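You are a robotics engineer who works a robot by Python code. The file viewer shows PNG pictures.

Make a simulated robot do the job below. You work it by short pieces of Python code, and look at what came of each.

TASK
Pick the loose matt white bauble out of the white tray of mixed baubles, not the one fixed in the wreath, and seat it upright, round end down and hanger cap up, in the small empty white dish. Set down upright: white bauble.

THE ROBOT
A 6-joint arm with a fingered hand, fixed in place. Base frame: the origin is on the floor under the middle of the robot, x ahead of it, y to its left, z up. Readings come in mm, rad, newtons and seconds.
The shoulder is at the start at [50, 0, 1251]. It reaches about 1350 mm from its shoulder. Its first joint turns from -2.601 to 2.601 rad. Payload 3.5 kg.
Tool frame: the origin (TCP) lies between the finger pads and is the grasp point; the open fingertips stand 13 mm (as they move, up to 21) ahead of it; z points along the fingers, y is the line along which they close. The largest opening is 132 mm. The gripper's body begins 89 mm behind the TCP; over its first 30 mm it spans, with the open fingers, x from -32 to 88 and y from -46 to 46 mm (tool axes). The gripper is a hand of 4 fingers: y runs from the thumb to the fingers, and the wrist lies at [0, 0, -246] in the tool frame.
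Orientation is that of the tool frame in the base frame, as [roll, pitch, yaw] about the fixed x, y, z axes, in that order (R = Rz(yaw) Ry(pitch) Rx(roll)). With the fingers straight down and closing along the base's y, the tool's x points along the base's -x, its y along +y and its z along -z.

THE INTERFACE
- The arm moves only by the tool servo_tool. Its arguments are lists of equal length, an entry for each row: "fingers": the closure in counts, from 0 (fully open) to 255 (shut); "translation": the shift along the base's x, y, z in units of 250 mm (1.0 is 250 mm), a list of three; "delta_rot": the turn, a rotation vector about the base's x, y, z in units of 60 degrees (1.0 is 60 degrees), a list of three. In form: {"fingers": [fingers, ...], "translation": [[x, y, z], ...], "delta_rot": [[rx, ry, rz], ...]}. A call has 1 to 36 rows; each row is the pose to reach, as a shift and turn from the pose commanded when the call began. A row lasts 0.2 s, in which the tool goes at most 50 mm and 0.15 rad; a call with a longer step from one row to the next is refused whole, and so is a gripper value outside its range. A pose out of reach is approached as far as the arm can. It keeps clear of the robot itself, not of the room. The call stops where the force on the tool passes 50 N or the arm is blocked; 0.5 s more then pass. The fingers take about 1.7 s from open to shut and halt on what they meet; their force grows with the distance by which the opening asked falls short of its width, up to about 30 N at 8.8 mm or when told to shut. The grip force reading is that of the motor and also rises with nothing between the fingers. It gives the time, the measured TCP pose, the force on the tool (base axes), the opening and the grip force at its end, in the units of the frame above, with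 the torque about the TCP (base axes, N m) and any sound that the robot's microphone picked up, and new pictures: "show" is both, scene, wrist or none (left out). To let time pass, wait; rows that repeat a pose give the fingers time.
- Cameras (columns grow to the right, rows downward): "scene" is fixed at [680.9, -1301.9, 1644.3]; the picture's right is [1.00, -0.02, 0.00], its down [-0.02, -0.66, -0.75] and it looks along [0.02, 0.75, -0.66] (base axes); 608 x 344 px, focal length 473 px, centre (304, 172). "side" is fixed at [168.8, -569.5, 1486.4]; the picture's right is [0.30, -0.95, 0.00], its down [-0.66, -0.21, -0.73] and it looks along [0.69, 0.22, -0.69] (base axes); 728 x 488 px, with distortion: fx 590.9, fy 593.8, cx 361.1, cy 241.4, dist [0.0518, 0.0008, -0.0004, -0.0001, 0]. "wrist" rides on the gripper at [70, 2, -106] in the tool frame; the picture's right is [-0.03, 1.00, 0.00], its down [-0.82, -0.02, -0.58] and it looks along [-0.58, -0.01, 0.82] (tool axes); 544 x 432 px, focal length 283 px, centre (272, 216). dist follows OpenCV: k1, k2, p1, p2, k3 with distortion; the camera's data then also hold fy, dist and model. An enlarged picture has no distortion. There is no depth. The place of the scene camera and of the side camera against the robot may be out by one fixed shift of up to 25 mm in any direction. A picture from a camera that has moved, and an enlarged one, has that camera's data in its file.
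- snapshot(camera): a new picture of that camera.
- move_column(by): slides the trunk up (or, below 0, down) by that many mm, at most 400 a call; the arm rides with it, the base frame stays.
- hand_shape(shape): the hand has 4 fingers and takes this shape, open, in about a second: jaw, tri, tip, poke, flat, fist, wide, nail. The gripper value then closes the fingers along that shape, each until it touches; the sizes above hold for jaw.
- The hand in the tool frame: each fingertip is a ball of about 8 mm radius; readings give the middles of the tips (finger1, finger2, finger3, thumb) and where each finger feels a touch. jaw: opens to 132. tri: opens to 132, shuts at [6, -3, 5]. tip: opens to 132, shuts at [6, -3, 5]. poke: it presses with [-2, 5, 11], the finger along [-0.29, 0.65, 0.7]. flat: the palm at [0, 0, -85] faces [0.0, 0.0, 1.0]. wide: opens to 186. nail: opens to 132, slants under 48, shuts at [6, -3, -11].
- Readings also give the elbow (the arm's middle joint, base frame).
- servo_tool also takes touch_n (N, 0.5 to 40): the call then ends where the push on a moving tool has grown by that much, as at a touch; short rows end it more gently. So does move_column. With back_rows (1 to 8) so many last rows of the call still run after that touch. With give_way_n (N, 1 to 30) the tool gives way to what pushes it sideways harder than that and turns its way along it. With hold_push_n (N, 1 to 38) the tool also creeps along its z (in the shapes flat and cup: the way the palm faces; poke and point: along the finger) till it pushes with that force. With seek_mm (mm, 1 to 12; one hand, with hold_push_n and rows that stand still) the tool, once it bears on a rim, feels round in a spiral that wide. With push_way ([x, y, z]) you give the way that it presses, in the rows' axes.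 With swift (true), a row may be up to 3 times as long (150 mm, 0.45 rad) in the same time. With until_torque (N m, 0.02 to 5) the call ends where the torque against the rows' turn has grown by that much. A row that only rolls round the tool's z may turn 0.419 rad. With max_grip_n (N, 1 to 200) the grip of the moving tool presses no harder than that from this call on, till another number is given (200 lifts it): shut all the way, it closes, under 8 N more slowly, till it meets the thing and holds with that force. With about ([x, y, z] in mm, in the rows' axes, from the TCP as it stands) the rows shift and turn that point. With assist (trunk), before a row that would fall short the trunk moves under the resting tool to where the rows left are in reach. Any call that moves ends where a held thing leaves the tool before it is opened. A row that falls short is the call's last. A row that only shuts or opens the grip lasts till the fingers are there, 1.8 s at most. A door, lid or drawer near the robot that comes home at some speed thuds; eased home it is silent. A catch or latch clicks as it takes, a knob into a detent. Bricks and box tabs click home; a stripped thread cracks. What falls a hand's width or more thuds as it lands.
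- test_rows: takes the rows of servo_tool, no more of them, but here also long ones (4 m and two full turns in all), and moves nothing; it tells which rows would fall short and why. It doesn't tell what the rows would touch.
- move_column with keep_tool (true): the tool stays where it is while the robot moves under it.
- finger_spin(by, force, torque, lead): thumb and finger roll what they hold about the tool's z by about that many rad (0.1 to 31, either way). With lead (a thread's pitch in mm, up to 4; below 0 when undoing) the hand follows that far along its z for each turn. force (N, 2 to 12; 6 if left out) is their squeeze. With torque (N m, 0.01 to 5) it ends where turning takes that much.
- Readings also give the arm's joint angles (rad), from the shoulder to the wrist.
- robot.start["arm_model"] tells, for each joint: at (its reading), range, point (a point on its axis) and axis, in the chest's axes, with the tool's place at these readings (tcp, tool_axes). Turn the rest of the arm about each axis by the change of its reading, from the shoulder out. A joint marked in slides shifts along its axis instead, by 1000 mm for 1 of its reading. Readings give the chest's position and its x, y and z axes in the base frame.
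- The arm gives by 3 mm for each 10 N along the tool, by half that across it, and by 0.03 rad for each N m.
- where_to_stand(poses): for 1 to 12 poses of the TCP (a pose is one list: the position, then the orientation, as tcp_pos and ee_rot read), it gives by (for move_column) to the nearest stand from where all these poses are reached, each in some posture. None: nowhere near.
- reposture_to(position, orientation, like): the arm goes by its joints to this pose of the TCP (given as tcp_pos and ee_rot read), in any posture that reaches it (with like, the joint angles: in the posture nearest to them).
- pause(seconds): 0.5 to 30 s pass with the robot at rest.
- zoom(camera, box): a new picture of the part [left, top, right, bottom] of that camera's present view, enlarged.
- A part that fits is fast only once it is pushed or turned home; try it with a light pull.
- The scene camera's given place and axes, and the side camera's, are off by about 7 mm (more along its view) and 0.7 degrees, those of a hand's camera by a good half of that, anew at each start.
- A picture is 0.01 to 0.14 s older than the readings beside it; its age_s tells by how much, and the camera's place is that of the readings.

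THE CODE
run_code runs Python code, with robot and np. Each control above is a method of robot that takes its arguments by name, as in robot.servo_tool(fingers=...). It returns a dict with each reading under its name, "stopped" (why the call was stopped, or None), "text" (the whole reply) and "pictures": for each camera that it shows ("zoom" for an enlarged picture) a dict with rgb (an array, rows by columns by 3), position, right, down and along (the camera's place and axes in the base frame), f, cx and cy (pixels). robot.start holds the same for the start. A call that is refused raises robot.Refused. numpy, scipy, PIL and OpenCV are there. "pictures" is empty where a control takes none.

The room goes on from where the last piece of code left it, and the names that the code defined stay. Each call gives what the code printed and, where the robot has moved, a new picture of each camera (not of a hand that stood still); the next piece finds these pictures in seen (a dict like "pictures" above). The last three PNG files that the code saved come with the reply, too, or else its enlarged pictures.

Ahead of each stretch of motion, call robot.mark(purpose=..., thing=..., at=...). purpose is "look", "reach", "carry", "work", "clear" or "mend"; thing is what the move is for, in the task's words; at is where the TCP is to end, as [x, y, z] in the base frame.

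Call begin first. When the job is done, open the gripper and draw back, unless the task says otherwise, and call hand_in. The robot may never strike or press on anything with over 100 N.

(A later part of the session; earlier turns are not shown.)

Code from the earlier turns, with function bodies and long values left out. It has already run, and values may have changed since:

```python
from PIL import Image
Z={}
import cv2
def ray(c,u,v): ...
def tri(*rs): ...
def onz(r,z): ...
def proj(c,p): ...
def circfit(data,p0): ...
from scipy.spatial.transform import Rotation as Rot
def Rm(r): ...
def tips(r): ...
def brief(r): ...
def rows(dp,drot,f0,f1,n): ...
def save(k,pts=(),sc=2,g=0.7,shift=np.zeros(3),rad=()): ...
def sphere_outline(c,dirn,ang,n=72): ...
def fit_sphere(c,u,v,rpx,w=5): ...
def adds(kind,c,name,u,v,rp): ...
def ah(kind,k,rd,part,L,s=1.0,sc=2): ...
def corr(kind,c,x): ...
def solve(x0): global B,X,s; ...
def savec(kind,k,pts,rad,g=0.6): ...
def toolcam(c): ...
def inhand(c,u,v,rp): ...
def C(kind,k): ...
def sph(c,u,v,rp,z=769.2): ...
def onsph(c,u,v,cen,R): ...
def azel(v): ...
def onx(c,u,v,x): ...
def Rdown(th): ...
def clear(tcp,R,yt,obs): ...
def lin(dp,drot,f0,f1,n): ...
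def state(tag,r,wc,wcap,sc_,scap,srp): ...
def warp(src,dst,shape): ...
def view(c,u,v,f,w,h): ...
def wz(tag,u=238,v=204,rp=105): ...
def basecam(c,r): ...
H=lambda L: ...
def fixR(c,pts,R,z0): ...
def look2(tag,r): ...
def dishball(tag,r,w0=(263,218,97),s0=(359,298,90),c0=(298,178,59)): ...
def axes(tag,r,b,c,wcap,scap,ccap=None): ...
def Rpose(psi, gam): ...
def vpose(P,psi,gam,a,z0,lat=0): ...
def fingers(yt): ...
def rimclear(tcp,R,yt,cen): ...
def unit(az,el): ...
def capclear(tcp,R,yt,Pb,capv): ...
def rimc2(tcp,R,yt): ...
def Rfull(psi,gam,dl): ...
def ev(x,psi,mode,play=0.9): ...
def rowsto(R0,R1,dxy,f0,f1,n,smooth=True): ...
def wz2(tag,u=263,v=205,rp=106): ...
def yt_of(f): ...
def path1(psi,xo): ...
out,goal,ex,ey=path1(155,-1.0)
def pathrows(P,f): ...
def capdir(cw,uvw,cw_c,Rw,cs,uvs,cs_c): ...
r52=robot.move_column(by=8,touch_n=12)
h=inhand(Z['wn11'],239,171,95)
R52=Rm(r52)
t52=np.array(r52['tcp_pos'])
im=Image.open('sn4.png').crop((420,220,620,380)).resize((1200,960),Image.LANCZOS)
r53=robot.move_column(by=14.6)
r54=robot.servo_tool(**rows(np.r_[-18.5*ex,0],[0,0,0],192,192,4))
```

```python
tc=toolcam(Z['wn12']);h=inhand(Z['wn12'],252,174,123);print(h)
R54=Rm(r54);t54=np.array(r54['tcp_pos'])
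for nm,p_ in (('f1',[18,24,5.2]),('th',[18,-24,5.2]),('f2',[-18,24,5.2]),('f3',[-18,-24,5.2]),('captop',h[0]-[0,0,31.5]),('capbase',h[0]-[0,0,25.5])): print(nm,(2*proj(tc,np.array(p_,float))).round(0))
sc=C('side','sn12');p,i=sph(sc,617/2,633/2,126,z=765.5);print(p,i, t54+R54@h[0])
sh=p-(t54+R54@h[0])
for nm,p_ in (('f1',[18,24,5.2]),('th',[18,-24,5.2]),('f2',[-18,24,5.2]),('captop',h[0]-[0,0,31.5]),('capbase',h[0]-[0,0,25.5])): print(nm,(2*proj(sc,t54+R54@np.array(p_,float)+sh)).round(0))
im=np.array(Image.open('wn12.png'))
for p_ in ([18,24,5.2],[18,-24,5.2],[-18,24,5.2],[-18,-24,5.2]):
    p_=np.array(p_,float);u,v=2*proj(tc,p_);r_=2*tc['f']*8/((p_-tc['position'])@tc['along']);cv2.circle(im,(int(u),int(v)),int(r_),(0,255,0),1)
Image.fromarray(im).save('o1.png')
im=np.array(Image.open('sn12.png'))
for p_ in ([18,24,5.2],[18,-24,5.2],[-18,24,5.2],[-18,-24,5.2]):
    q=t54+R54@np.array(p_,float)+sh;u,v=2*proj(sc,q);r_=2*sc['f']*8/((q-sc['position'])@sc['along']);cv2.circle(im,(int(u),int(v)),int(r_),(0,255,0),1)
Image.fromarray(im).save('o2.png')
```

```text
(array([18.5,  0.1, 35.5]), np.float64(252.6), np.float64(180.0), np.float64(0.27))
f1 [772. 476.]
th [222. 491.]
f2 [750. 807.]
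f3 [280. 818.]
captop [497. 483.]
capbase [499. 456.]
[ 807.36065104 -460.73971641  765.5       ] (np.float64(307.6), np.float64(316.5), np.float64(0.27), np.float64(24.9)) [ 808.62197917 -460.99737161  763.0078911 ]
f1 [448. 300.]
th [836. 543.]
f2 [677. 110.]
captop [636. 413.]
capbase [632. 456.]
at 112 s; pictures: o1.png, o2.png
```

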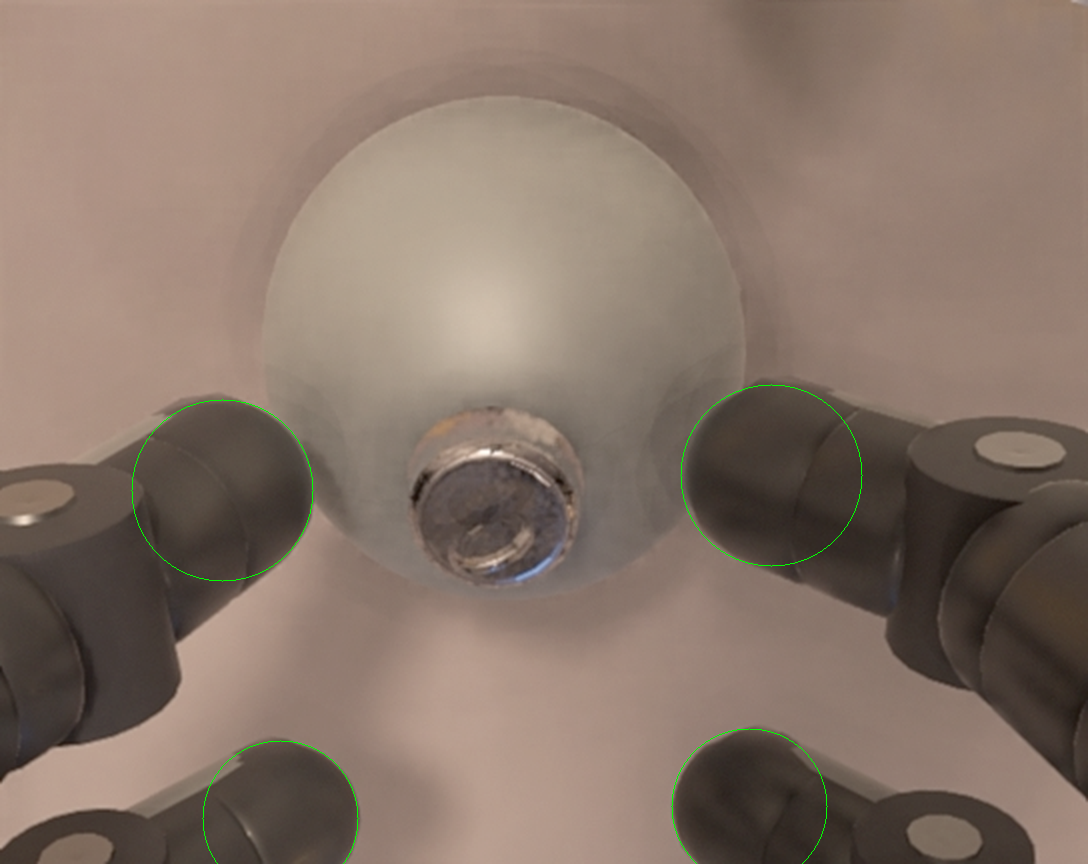

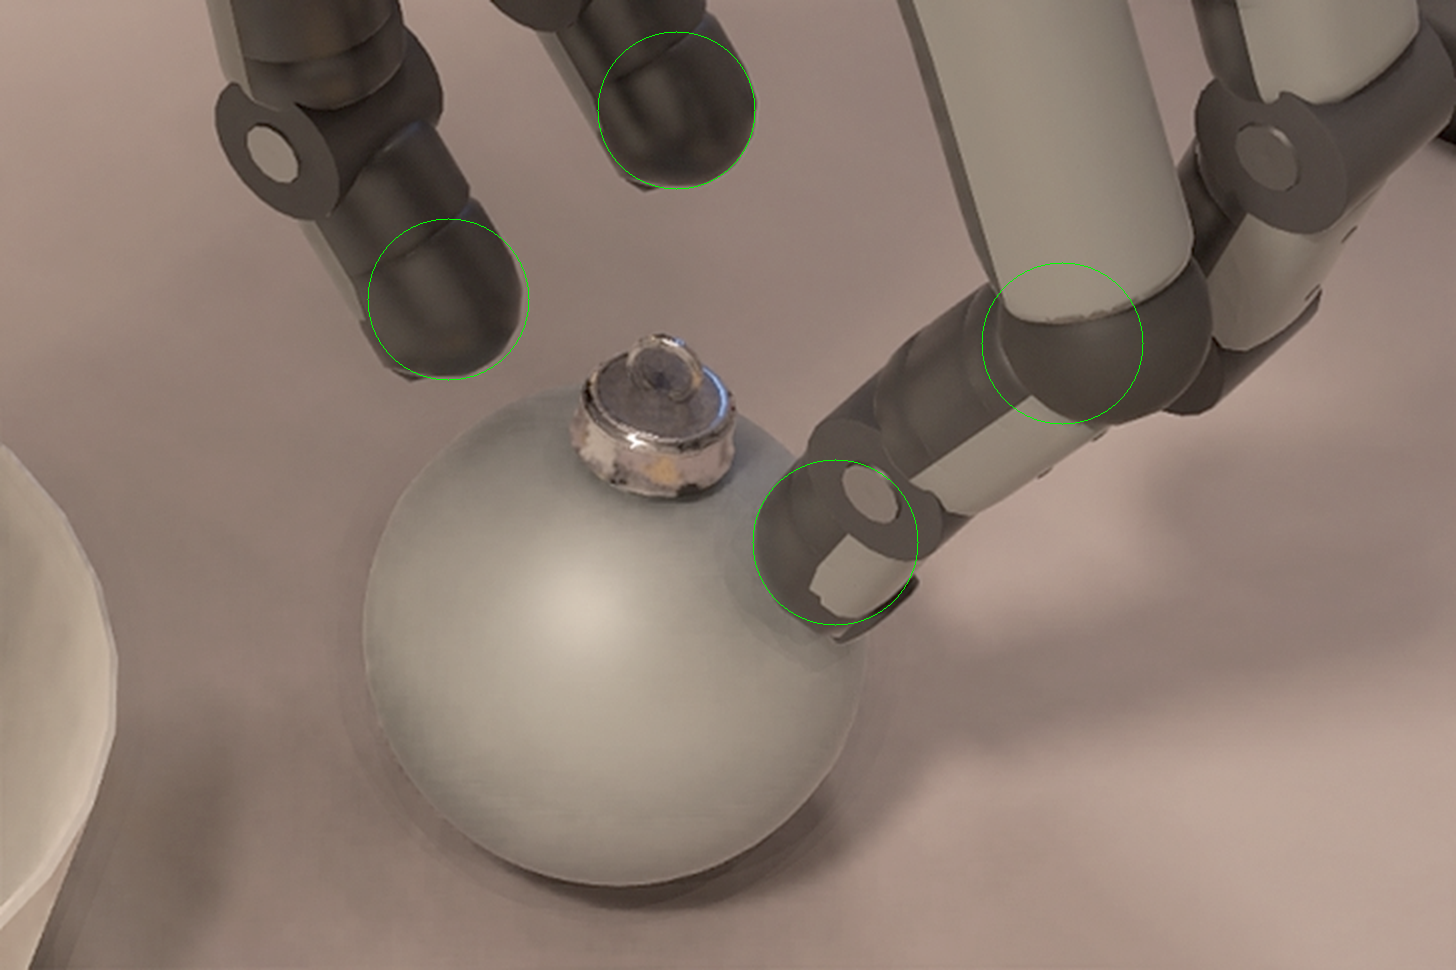

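```python
v,f=capdir(tc,(496,517),h[0],R54,sc,(657,400),p);print(v,azel(v),f)
cp=h[0]+30*(R54.T@v);print('cap in tool',cp)
d=(cp[0]-18.3)*ex+(cp[1]+0.1)*ey;print(d)
r55=robot.servo_tool(**pathrows([d*.5,d,d,d,d,d,d,d],[197,204,211,217,223,229,234,234]));print(r55['text'])
def lookc(tag,sbox=[385,245,455,305],cbox=[320,180,380,225]):
    Z['w'+tag]=robot.zoom(camera='wrist',box=[160,60,380,235])['pictures']['zoom'];save('w'+tag)
    Z['s'+tag]=robot.zoom(camera='side',box=sbox)['pictures']['zoom'];save('s'+tag)
    Z['c'+tag]=robot.zoom(camera='scene',box=cbox)['pictures']['zoom'];save('c'+tag)
lookc('n13');print(inhand(Z['wn13'],252,168,124))
```

```text
[ 0.06765263 -0.04440172  0.99672043] (np.float64(-33.3), np.float64(85.4)) [-0.22 -0.27  0.03 -0.35]
cap in tool [15.94840924 -0.26900225  5.61098493]
[ 2.05984159 -1.14699325]
time_s: 114.0
tcp_pos: [827.2, -468.9, 799.3]
ee_rot: [-3.141, 0.005, 2.706]
force: [0.7, -0.3, -0.7]
mean force: [0.05, 0.0, 0.0]
ft_torque: [0.02, -0.01, 0.03]
grip_width: 12.1
finger_force: 8.0
shape: jaw
fingertips: [[18.1, 11.3, 4.7], [-17.9, 6.5, 2.1], [-17.9, -6.1, 2.0], [18.1, -12.7, 3.6]]
touch: [[18.8, 6.3, 4.5], -, -, [18.0, -7.5, 3.6]]
joint angles: [0.543, 0.0, 0.213, 0.213, -0.002, -1.567, -1.677]
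elbow: [740.3, -416.7, 1044.7]
joints allow a turn about the tool's z of: [4.538, -1.222]
trunk travel left (down, up): [-711.0, 259.0]
chest position: [0.8, 0.5, 1047.1]
chest axes: [[1.0, 0.0, 0.0], [0.0, 1.0, 0.0], [0.0, 0.0, 1.0]]
(array([21.4,  0.3, 34.1]), np.float64(253.0), np.float64(168.2), np.float64(1.27))
at 114 s; pictures: scene, wrist, side, wn13.png, sn13.png, cn13.png
```

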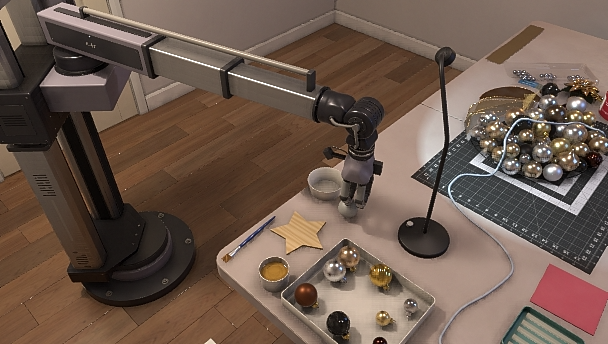

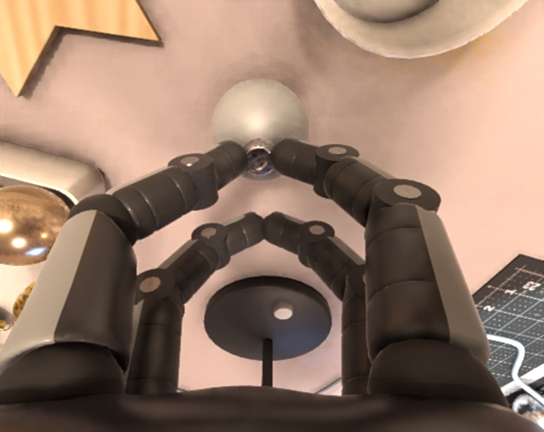

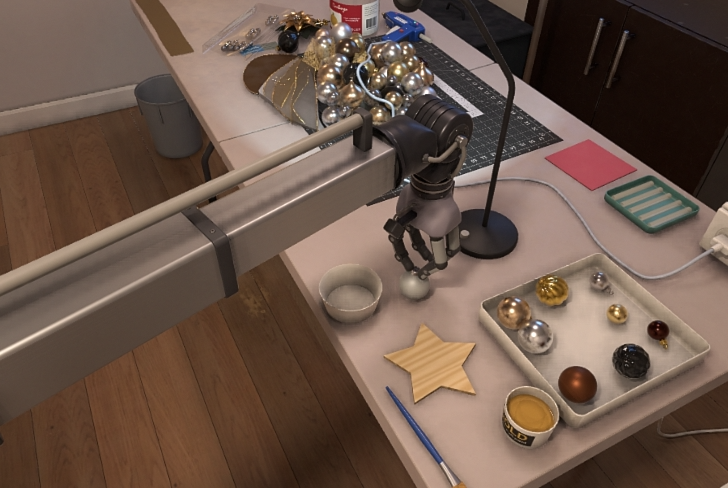

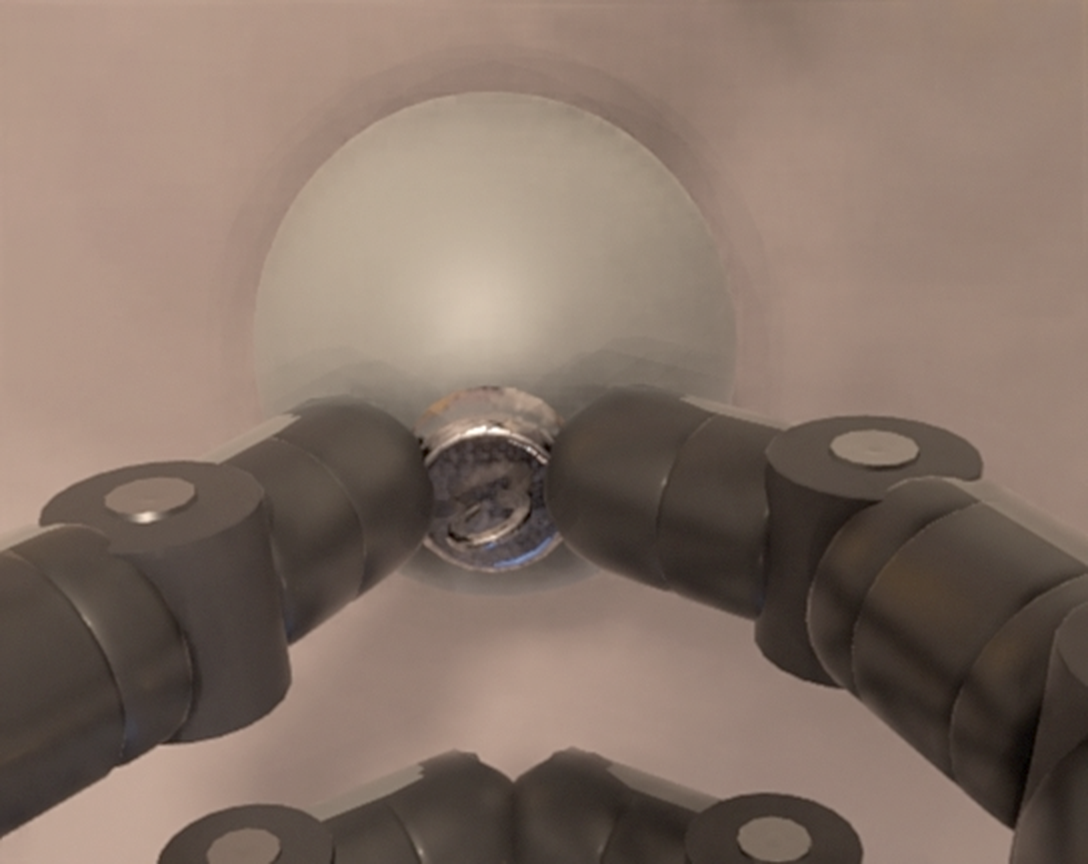

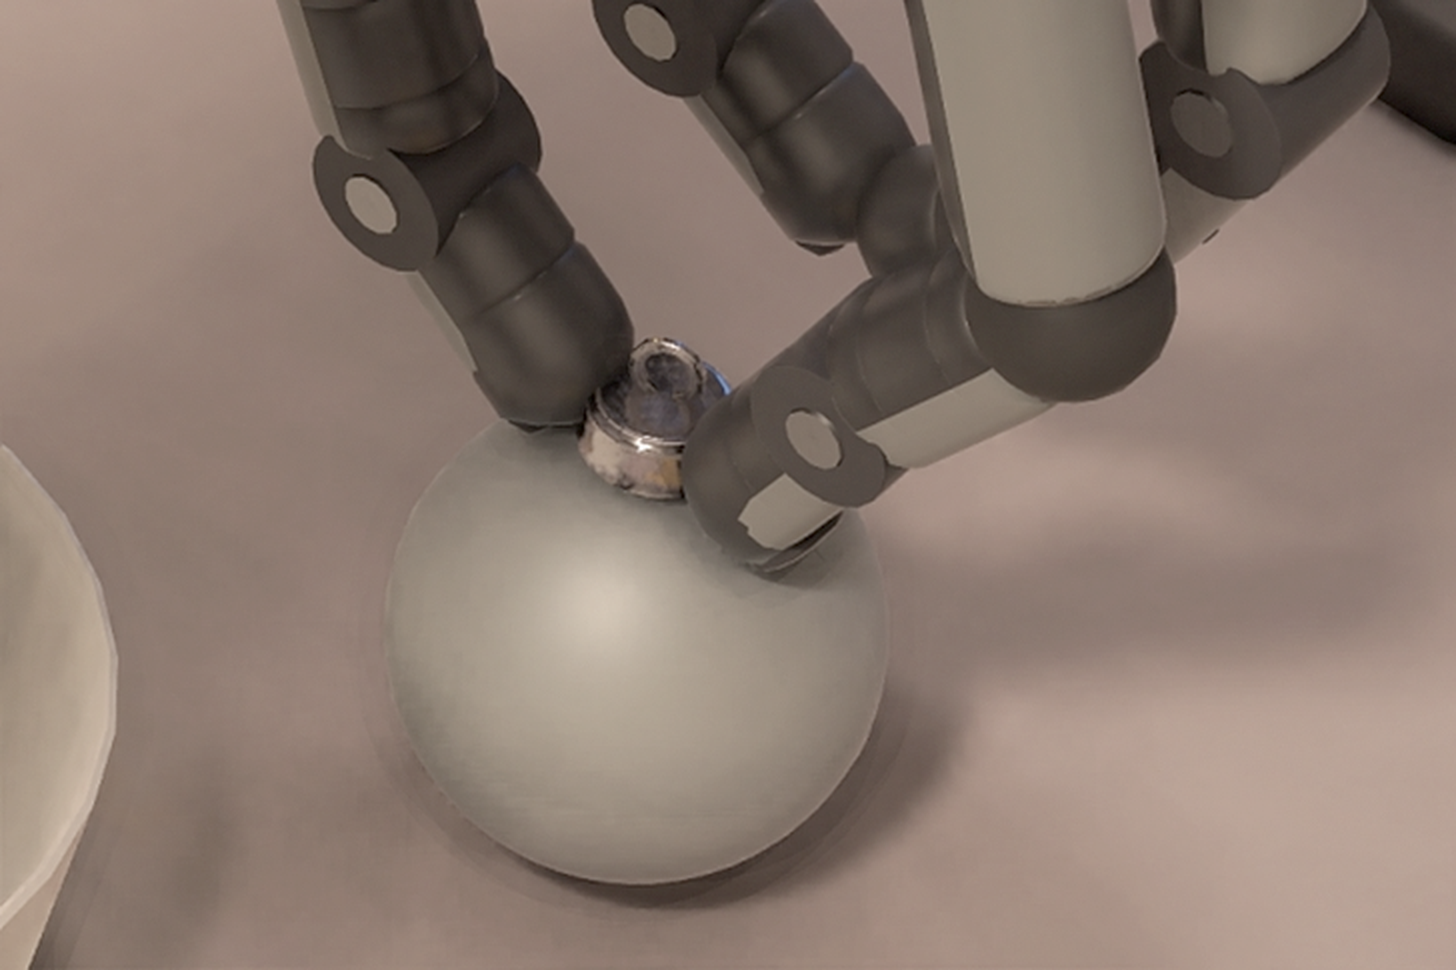

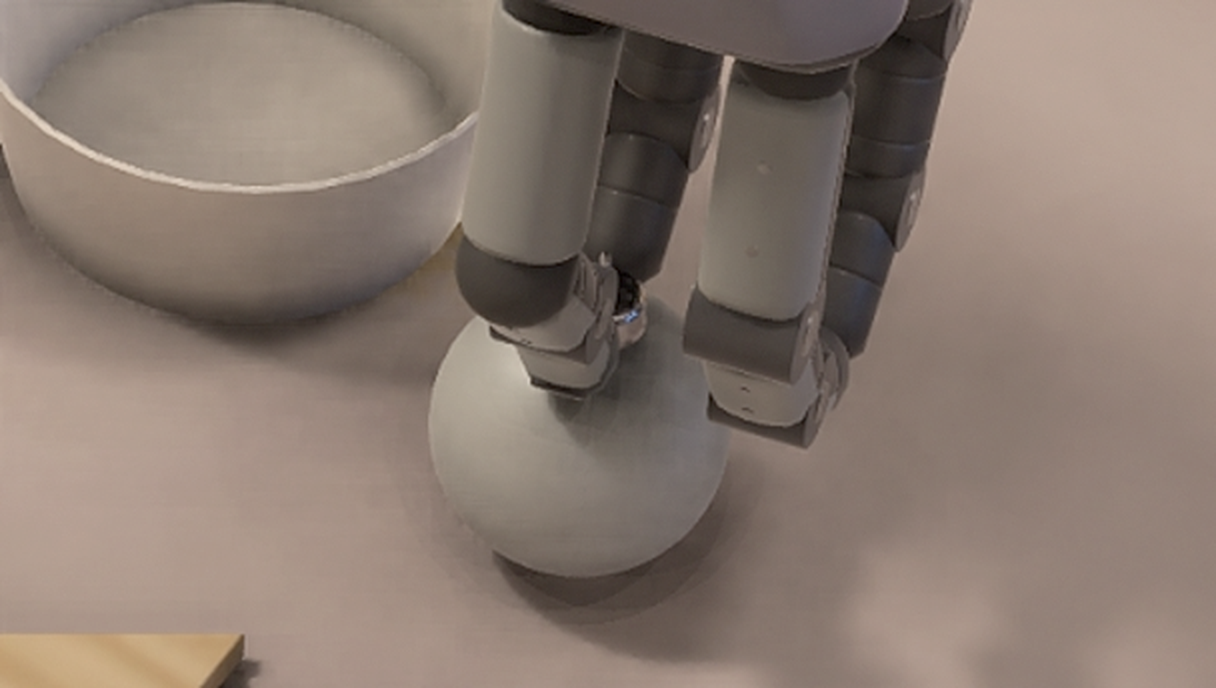

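```python
b0=inhand(Z['wn13'],248,172,123);print(b0)
robot.mark(purpose='carry',thing='loose matt white bauble',at=[777,-378.5,804])
r56=robot.move_column(by=9,touch_n=12);print(r56['text'])
lookc('n14');print(inhand(Z['wn14'],248,172,123))
```

```text
(array([18.9, -0.8, 35.8]), np.float64(248.3), np.float64(177.7), np.float64(0.33))
time_s: 115.6
tcp_pos: [826.7, -469.4, 809.8]
ee_rot: [-3.141, 0.005, 2.706]
force: [-0.6, -0.8, 0.5]
ft_torque: [0.0, 0.0, 0.01]
grip_width: 13.1
finger_force: 8.0
shape: jaw
fingertips: [[18.4, 12.4, 3.6], [-18.0, 7.3, 3.0], [-17.6, -6.8, 1.3], [17.6, -14.3, 3.1]]
touch: [[18.4, 6.9, 4.3], -, -, [17.7, -8.0, 5.3]]
joint angles: [0.543, 0.0, 0.213, 0.213, -0.002, -1.567, -1.677]
elbow: [742.3, -416.9, 1052.7]
trunk travel left (down, up): [-720.0, 250.0]
chest position: [-0.3, -0.5, 1054.4]
chest axes: [[1.0, 0.0, 0.0], [0.0, 1.0, 0.0], [0.0, 0.0, 1.0]]
(array([18.9, -0.9, 36. ]), np.float64(247.8), np.float64(177.2), np.float64(0.25))
at 116 s; pictures: scene, wrist, side, wn14.png, sn14.png, cn14.png
```

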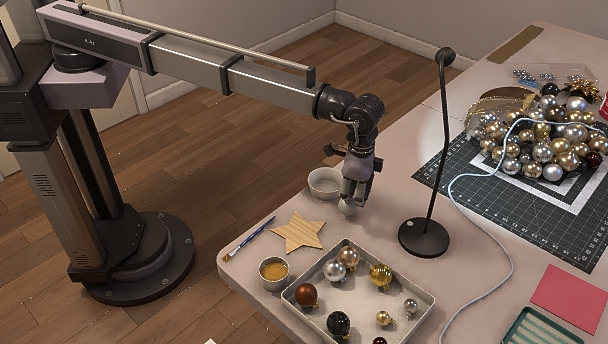

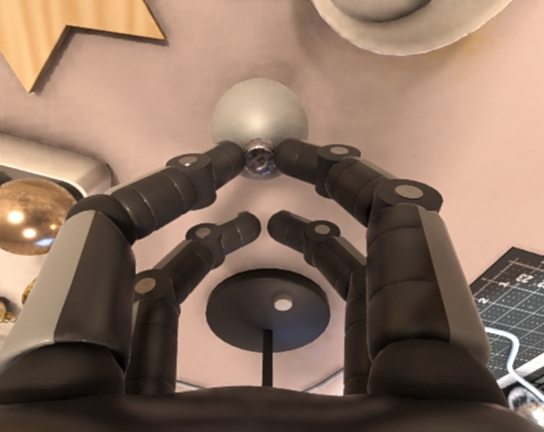

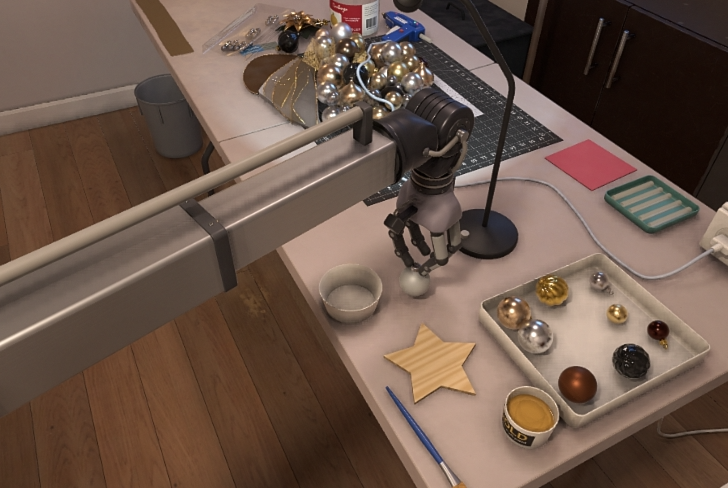

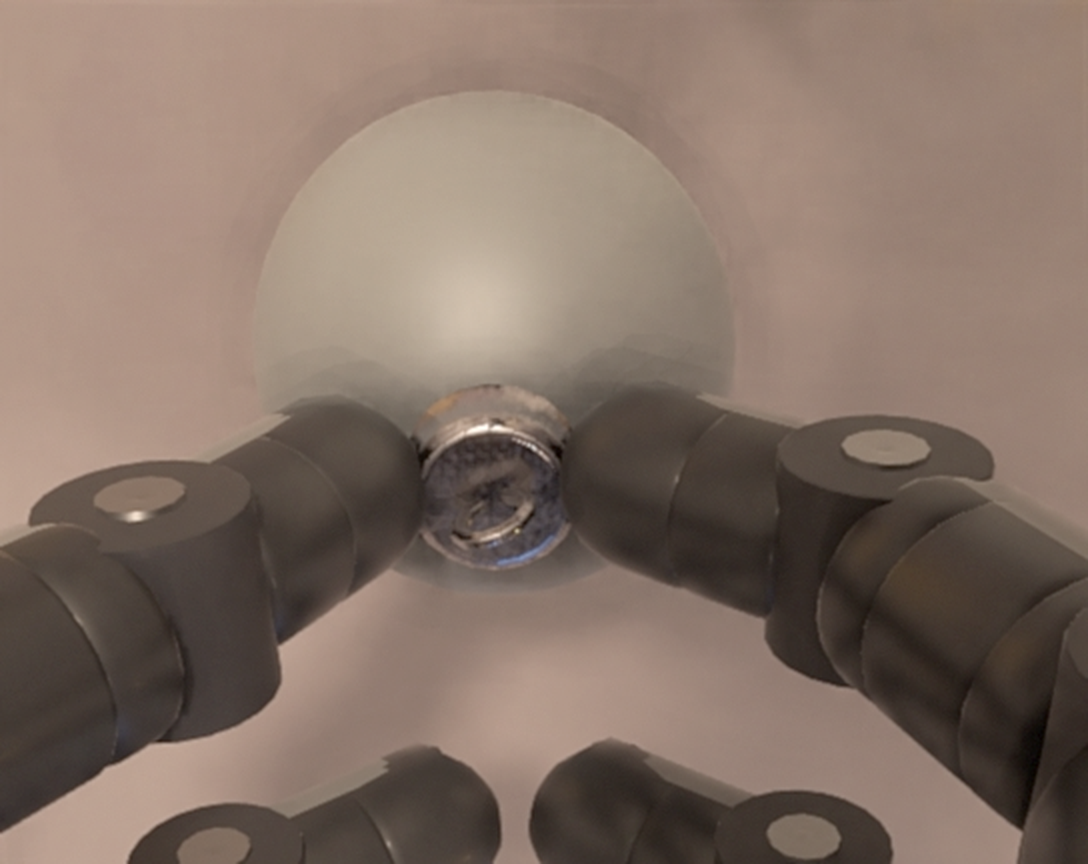

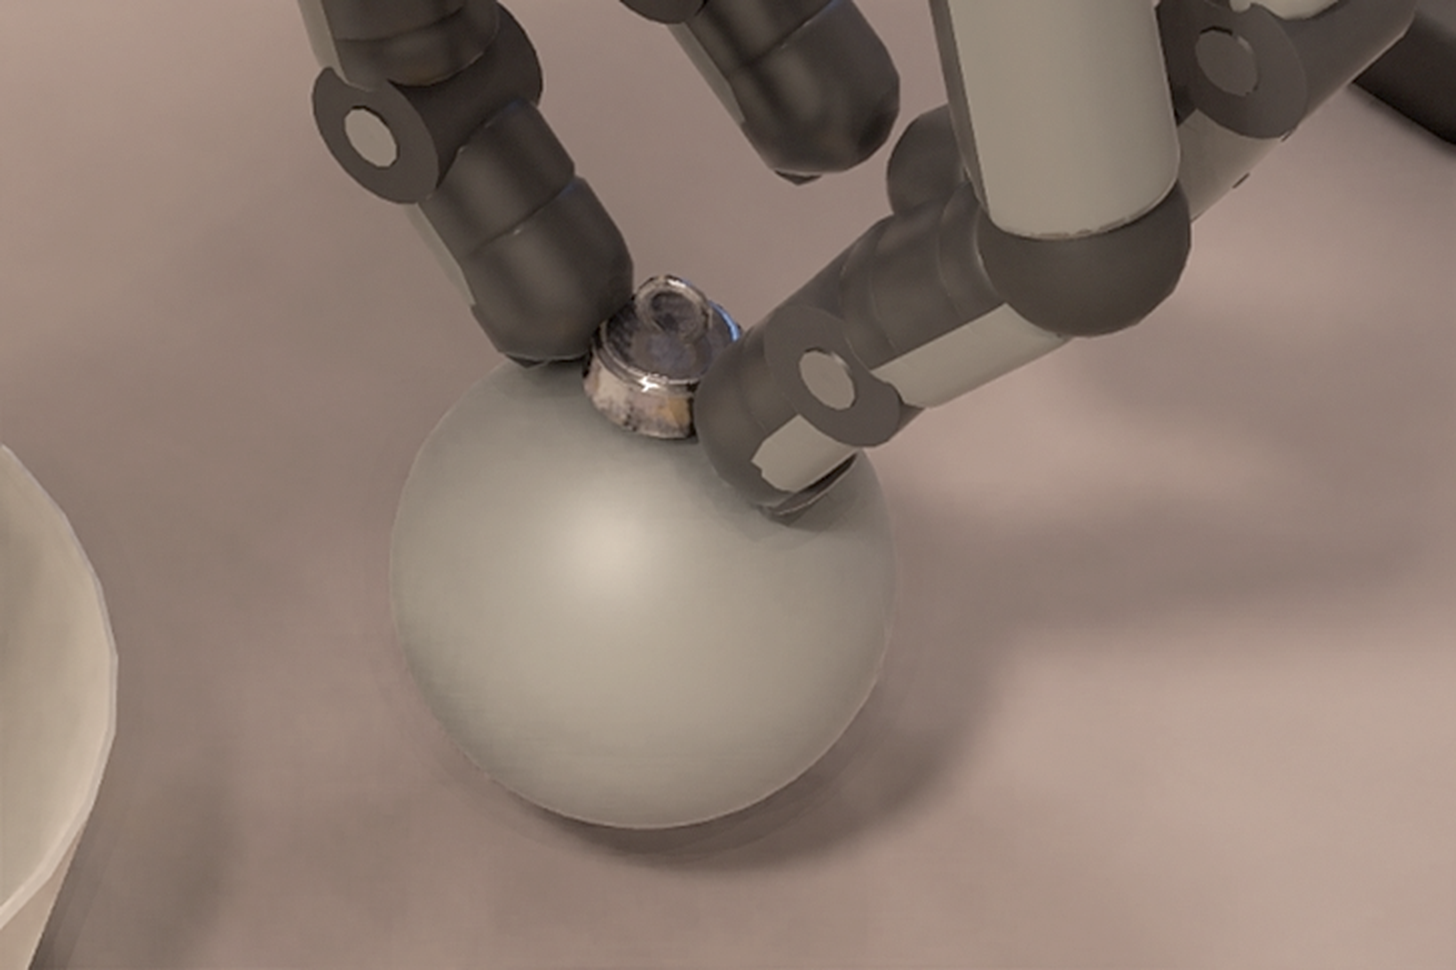

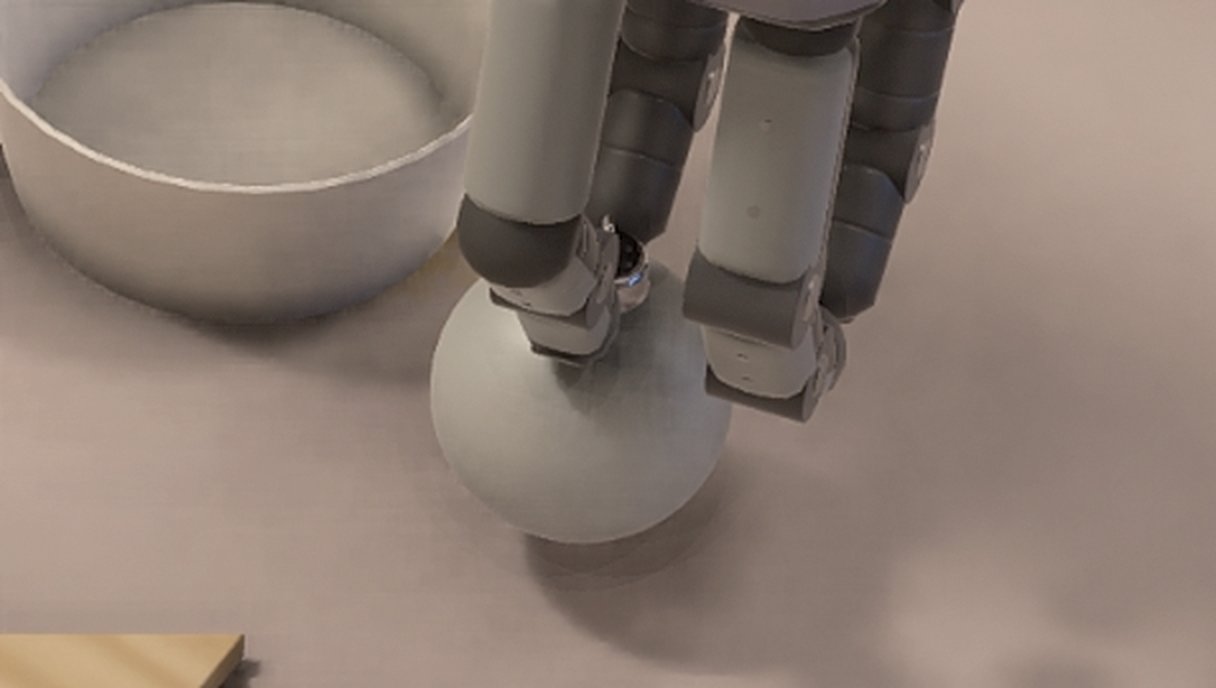

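```python
R56=Rm(r56);t56=np.array(r56['tcp_pos']);c56=np.array([18.9,-.9,36.0])
sc=C('side','sn14');p,i=sph(sc,642/2,575/2,127,z=774.3);print(p,i)
v,f=capdir(toolcam(Z['wn14']),(493,500),c56,R56,sc,(667,342),p);print(v,azel(v),f)
ax=np.cross(v,[0,0,1]);Rc=Rot.from_rotvec(ax/np.linalg.norm(ax)*np.arcsin(np.linalg.norm(ax))).as_matrix()
assert azel(v)[1]>84
R4=Rc@R56
dishc=np.array([760.2,-370.6])
tgt=np.r_[dishc,768.0]-R4@c56;print('target',tgt)
robot.mark(purpose='carry',thing='loose matt white bauble',at=[float(x) for x in tgt])
r57=robot.move_column(by=38,touch_n=12);print(r57['stopped'],r57['tcp_pos'],r57['finger_force'],r57['fingertips'],r57.get('touch'))
Z['wn15']=robot.zoom(camera='wrist',box=[160,60,380,235])['pictures']['zoom'];b=inhand(Z['wn15'],248,176,123);print(b)
if r57['stopped'] is None and b[0][2]<37.3 and r57['finger_force']>1:
    r58=robot.servo_tool(**rowsto(R56,R4,(tgt-t56)[:2],234,234,8));print(r58['stopped'],r58['tcp_pos'],r58['ee_rot'],r58['finger_force'],r58['fingertips'])
    if r58['stopped'] is None:
        r59=robot.move_column(by=float(tgt[2]-r58['tcp_pos'][2]-2.5),touch_n=2.0);print(r59['text'])
        lookc('n16',sbox=[305,240,400,325],cbox=[290,155,365,210]);print(inhand(Z['wn16'],248,176,123))
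```

```text
[ 807.75501982 -462.80303821  774.3       ] (np.float64(321.3), np.float64(287.2), np.float64(0.56), np.float64(24.9))
[4.09136457e-02 5.93650420e-04 9.99162510e-01] (np.float64(0.8), np.float64(87.7)) [-0.07 -0.69  0.3  -0.56]
target [ 776.06930582 -377.68509975  804.76936897]
None [826.1, -470.1, 847.7] 1.2 [[17.9, 12.5, 4.4], [-17.4, 8.9, 4.2], [-18.2, -8.2, 3.8], [18.1, -14.4, 5.1]] [[17.5, 7.2, 5.0], None, None, [17.8, -8.0, 4.8]]
(array([18.8, -0.6, 36.7]), np.float64(249.5), np.float64(176.8), np.float64(0.26))
None [775.7, -377.1, 846.9] [3.125, 0.037, 2.706] 0.6 [[17.9, 12.5, 4.4], [-18.0, 10.5, 3.4], [-18.2, -9.3, 4.2], [17.2, -14.0, 5.9]]
time_s: 124.4
tcp_pos: [776.7, -376.7, 803.4]
ee_rot: [3.122, 0.036, 2.706]
force: [-1.0, -0.5, 1.1]
ft_torque: [-0.01, 0.0, -0.02]
grip_width: 10.0
finger_force: 0.4
shape: jaw
fingertips: [[18.0, 13.5, 5.2], [-17.9, 11.6, 4.8], [-18.9, -10.9, 4.5], [18.0, -13.7, 5.5]]
touch: [[19.2, 11.8, 12.1], -, -, [17.9, -7.4, 6.3]]
joint angles: [0.485, 0.0, 0.166, 0.166, 0.021, -1.538, -1.62]
elbow: [675.9, -332.4, 1050.6]
trunk travel left (down, up): [-716.0, 254.0]
chest position: [-2.0, -0.9, 1050.6]
chest axes: [[1.0, 0.0, 0.0001], [0.0, 1.0, -0.0001], [-0.0001, 0.0001, 1.0]]
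stopped: the force on the tool changed by as much as was asked; the commanded pose is now the measured one
(array([18.6, -0.4, 35.8]), np.float64(250.6), np.float64(179.3), np.float64(0.45))
at 124 s; pictures: scene, wrist, side, wn16.png, sn16.png, cn16.png
```

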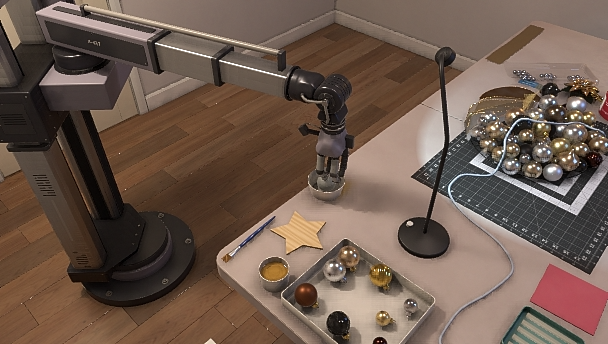

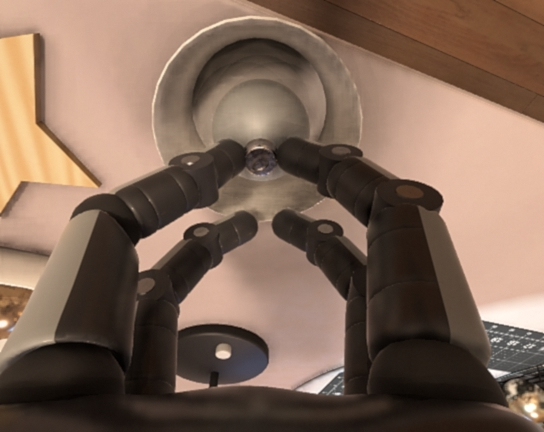

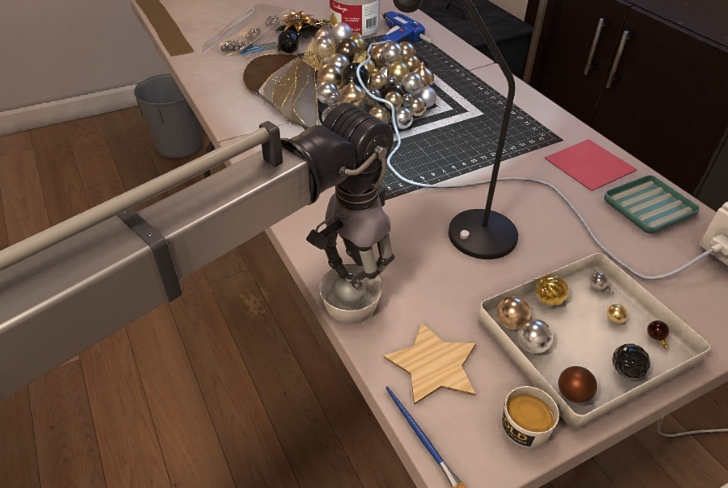

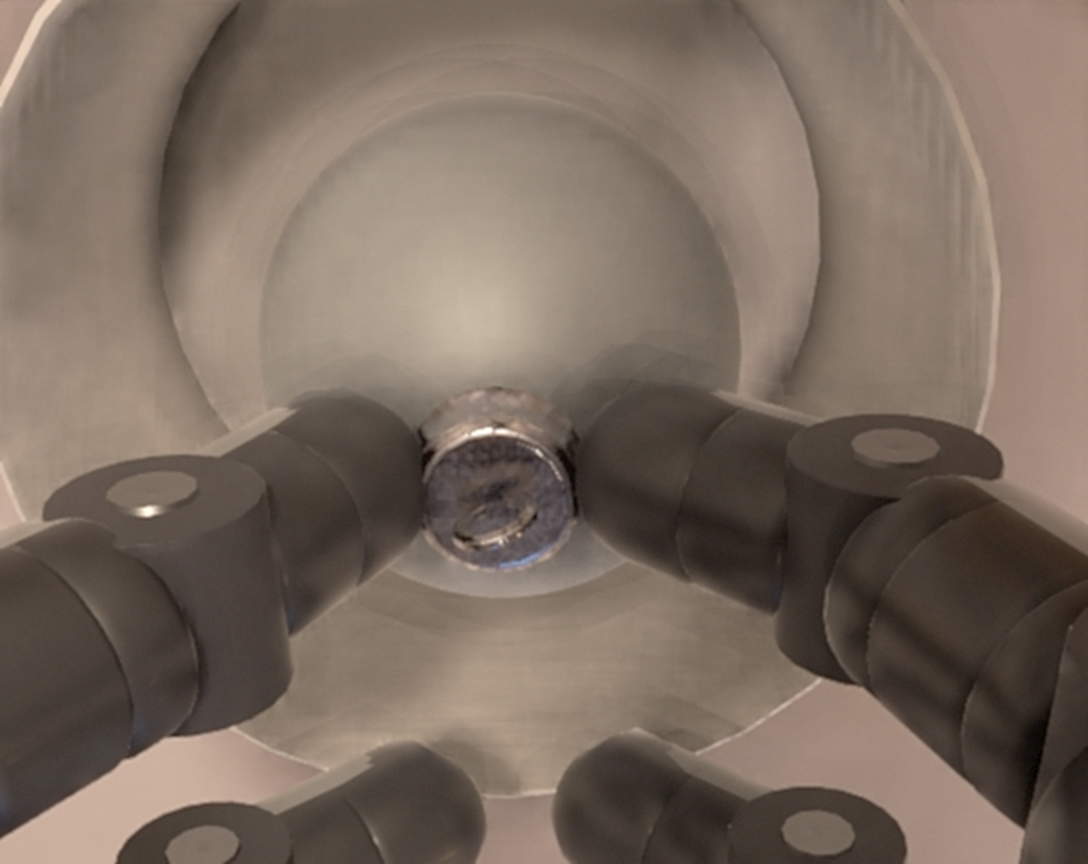

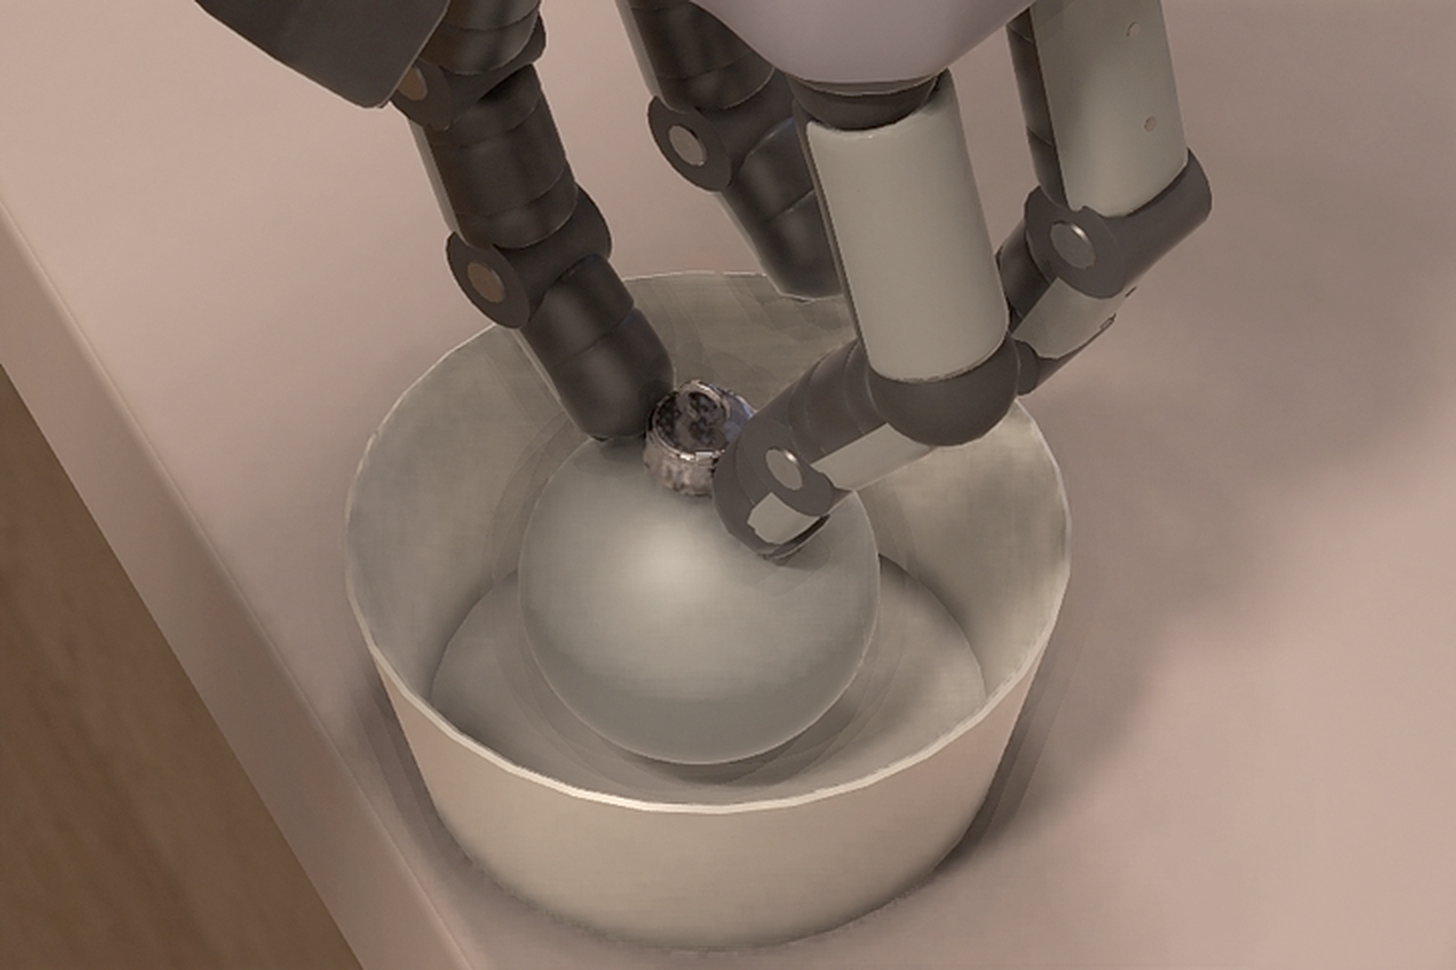

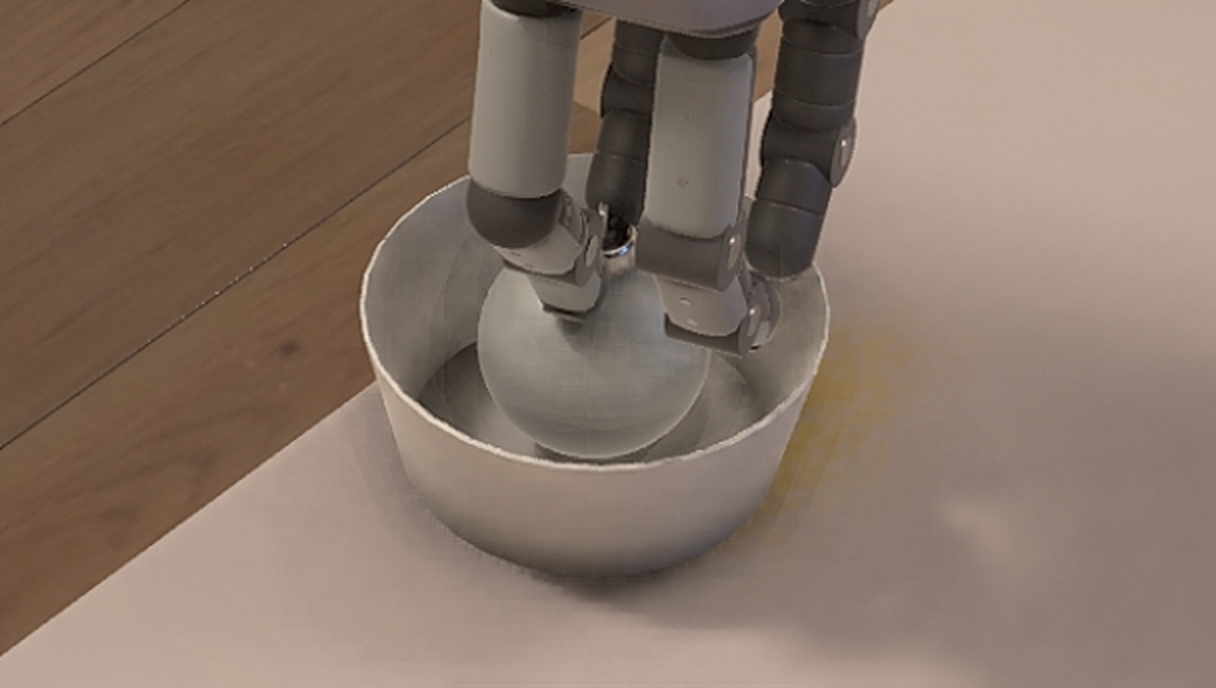

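```python
R59=Rm(r59);t59=np.array(r59['tcp_pos']);c59=np.array([18.6,-.4,35.8])
print(t59+R59@c59)
sc=C('side','sn16');cc=C('scene','cn16')
us,vs_,a1,m1=fit_sphere(sc,699/2,586/2,89.5,w=6);uc,vc,a2,m2=fit_sphere(cc,593/2,343/2,57.5,w=5)
print(us*2,vs_*2,m1,uc*2,vc*2,m2);b,e=tri(ray(sc,us,vs_),ray(cc,uc,vc));print(b,e)
p=onz(ray(sc,us,vs_),769.0)
v,f=capdir(toolcam(Z['wn16']),(497,500),c59,R59,sc,(699,424),p);print(v,azel(v),f)
print(azel(R59@onsph(toolcam(Z['wn16']),497/2,500/2,c59,31.7)[0]),azel(onsph(sc,699/2,424/2,p,31.7)[0]))
```

```text
[ 761.14321852 -369.12726014  766.95277567]
699.0082833975176 582.2499165669152 0.27645598657614107 594.4238548470718 341.63408986090144 0.42329390328637384
[ 759.5 -369.6  769.2] [0.3, 0.3]
[ 0.0043873  -0.00821539  0.99995663] (np.float64(-61.9), np.float64(89.5)) [ 0.01 -0.2   0.14 -0.17]
(np.float64(-44.9), np.float64(88.9)) (np.float64(-33.7), np.float64(89.6))
at 124 s; pictures: none, as the robot has not moved
```

```python
robot.mark(purpose='clear',thing='loose matt white bauble',at=[776.7,-376.7,835])
r60=robot.servo_tool(**pathrows([np.zeros(2)]*7,[227,220,212,202,190,180,180]));print(r60['text'])
lookc('n17',sbox=[305,240,400,325],cbox=[290,155,365,210]);print(inhand(Z['wn17'],250,176,123))
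```

```text
time_s: 127.3
tcp_pos: [776.8, -376.8, 803.3]
ee_rot: [3.123, 0.035, 2.707]
force: [-0.4, 0.0, 0.7]
mean force: [0.05, 0.02, 0.14]
ft_torque: [-0.02, 0.0, -0.01]
grip_width: 37.0
finger_force: 0.1
shape: jaw
fingertips: [[17.8, 28.2, 6.2], [-17.2, 27.2, 5.4], [-17.3, -26.8, 4.6], [17.7, -27.5, 6.2]]
joint angles: [0.485, 0.0, 0.164, 0.164, 0.019, -1.536, -1.62]
elbow: [675.9, -332.4, 1050.6]
joints allow a turn about the tool's z of: [4.538, -1.396]
trunk travel left (down, up): [-716.0, 254.0]
chest position: [-1.9, -1.0, 1050.6]
chest axes: [[1.0, 0.0, 0.0], [0.0, 1.0, 0.0], [0.0, 0.0, 1.0]]
(array([18.6, -0.5, 35.7]), np.float64(250.0), np.float64(179.4), np.float64(0.34))
at 127 s; pictures: scene, wrist, side, wn17.png, sn17.png, cn17.png
```

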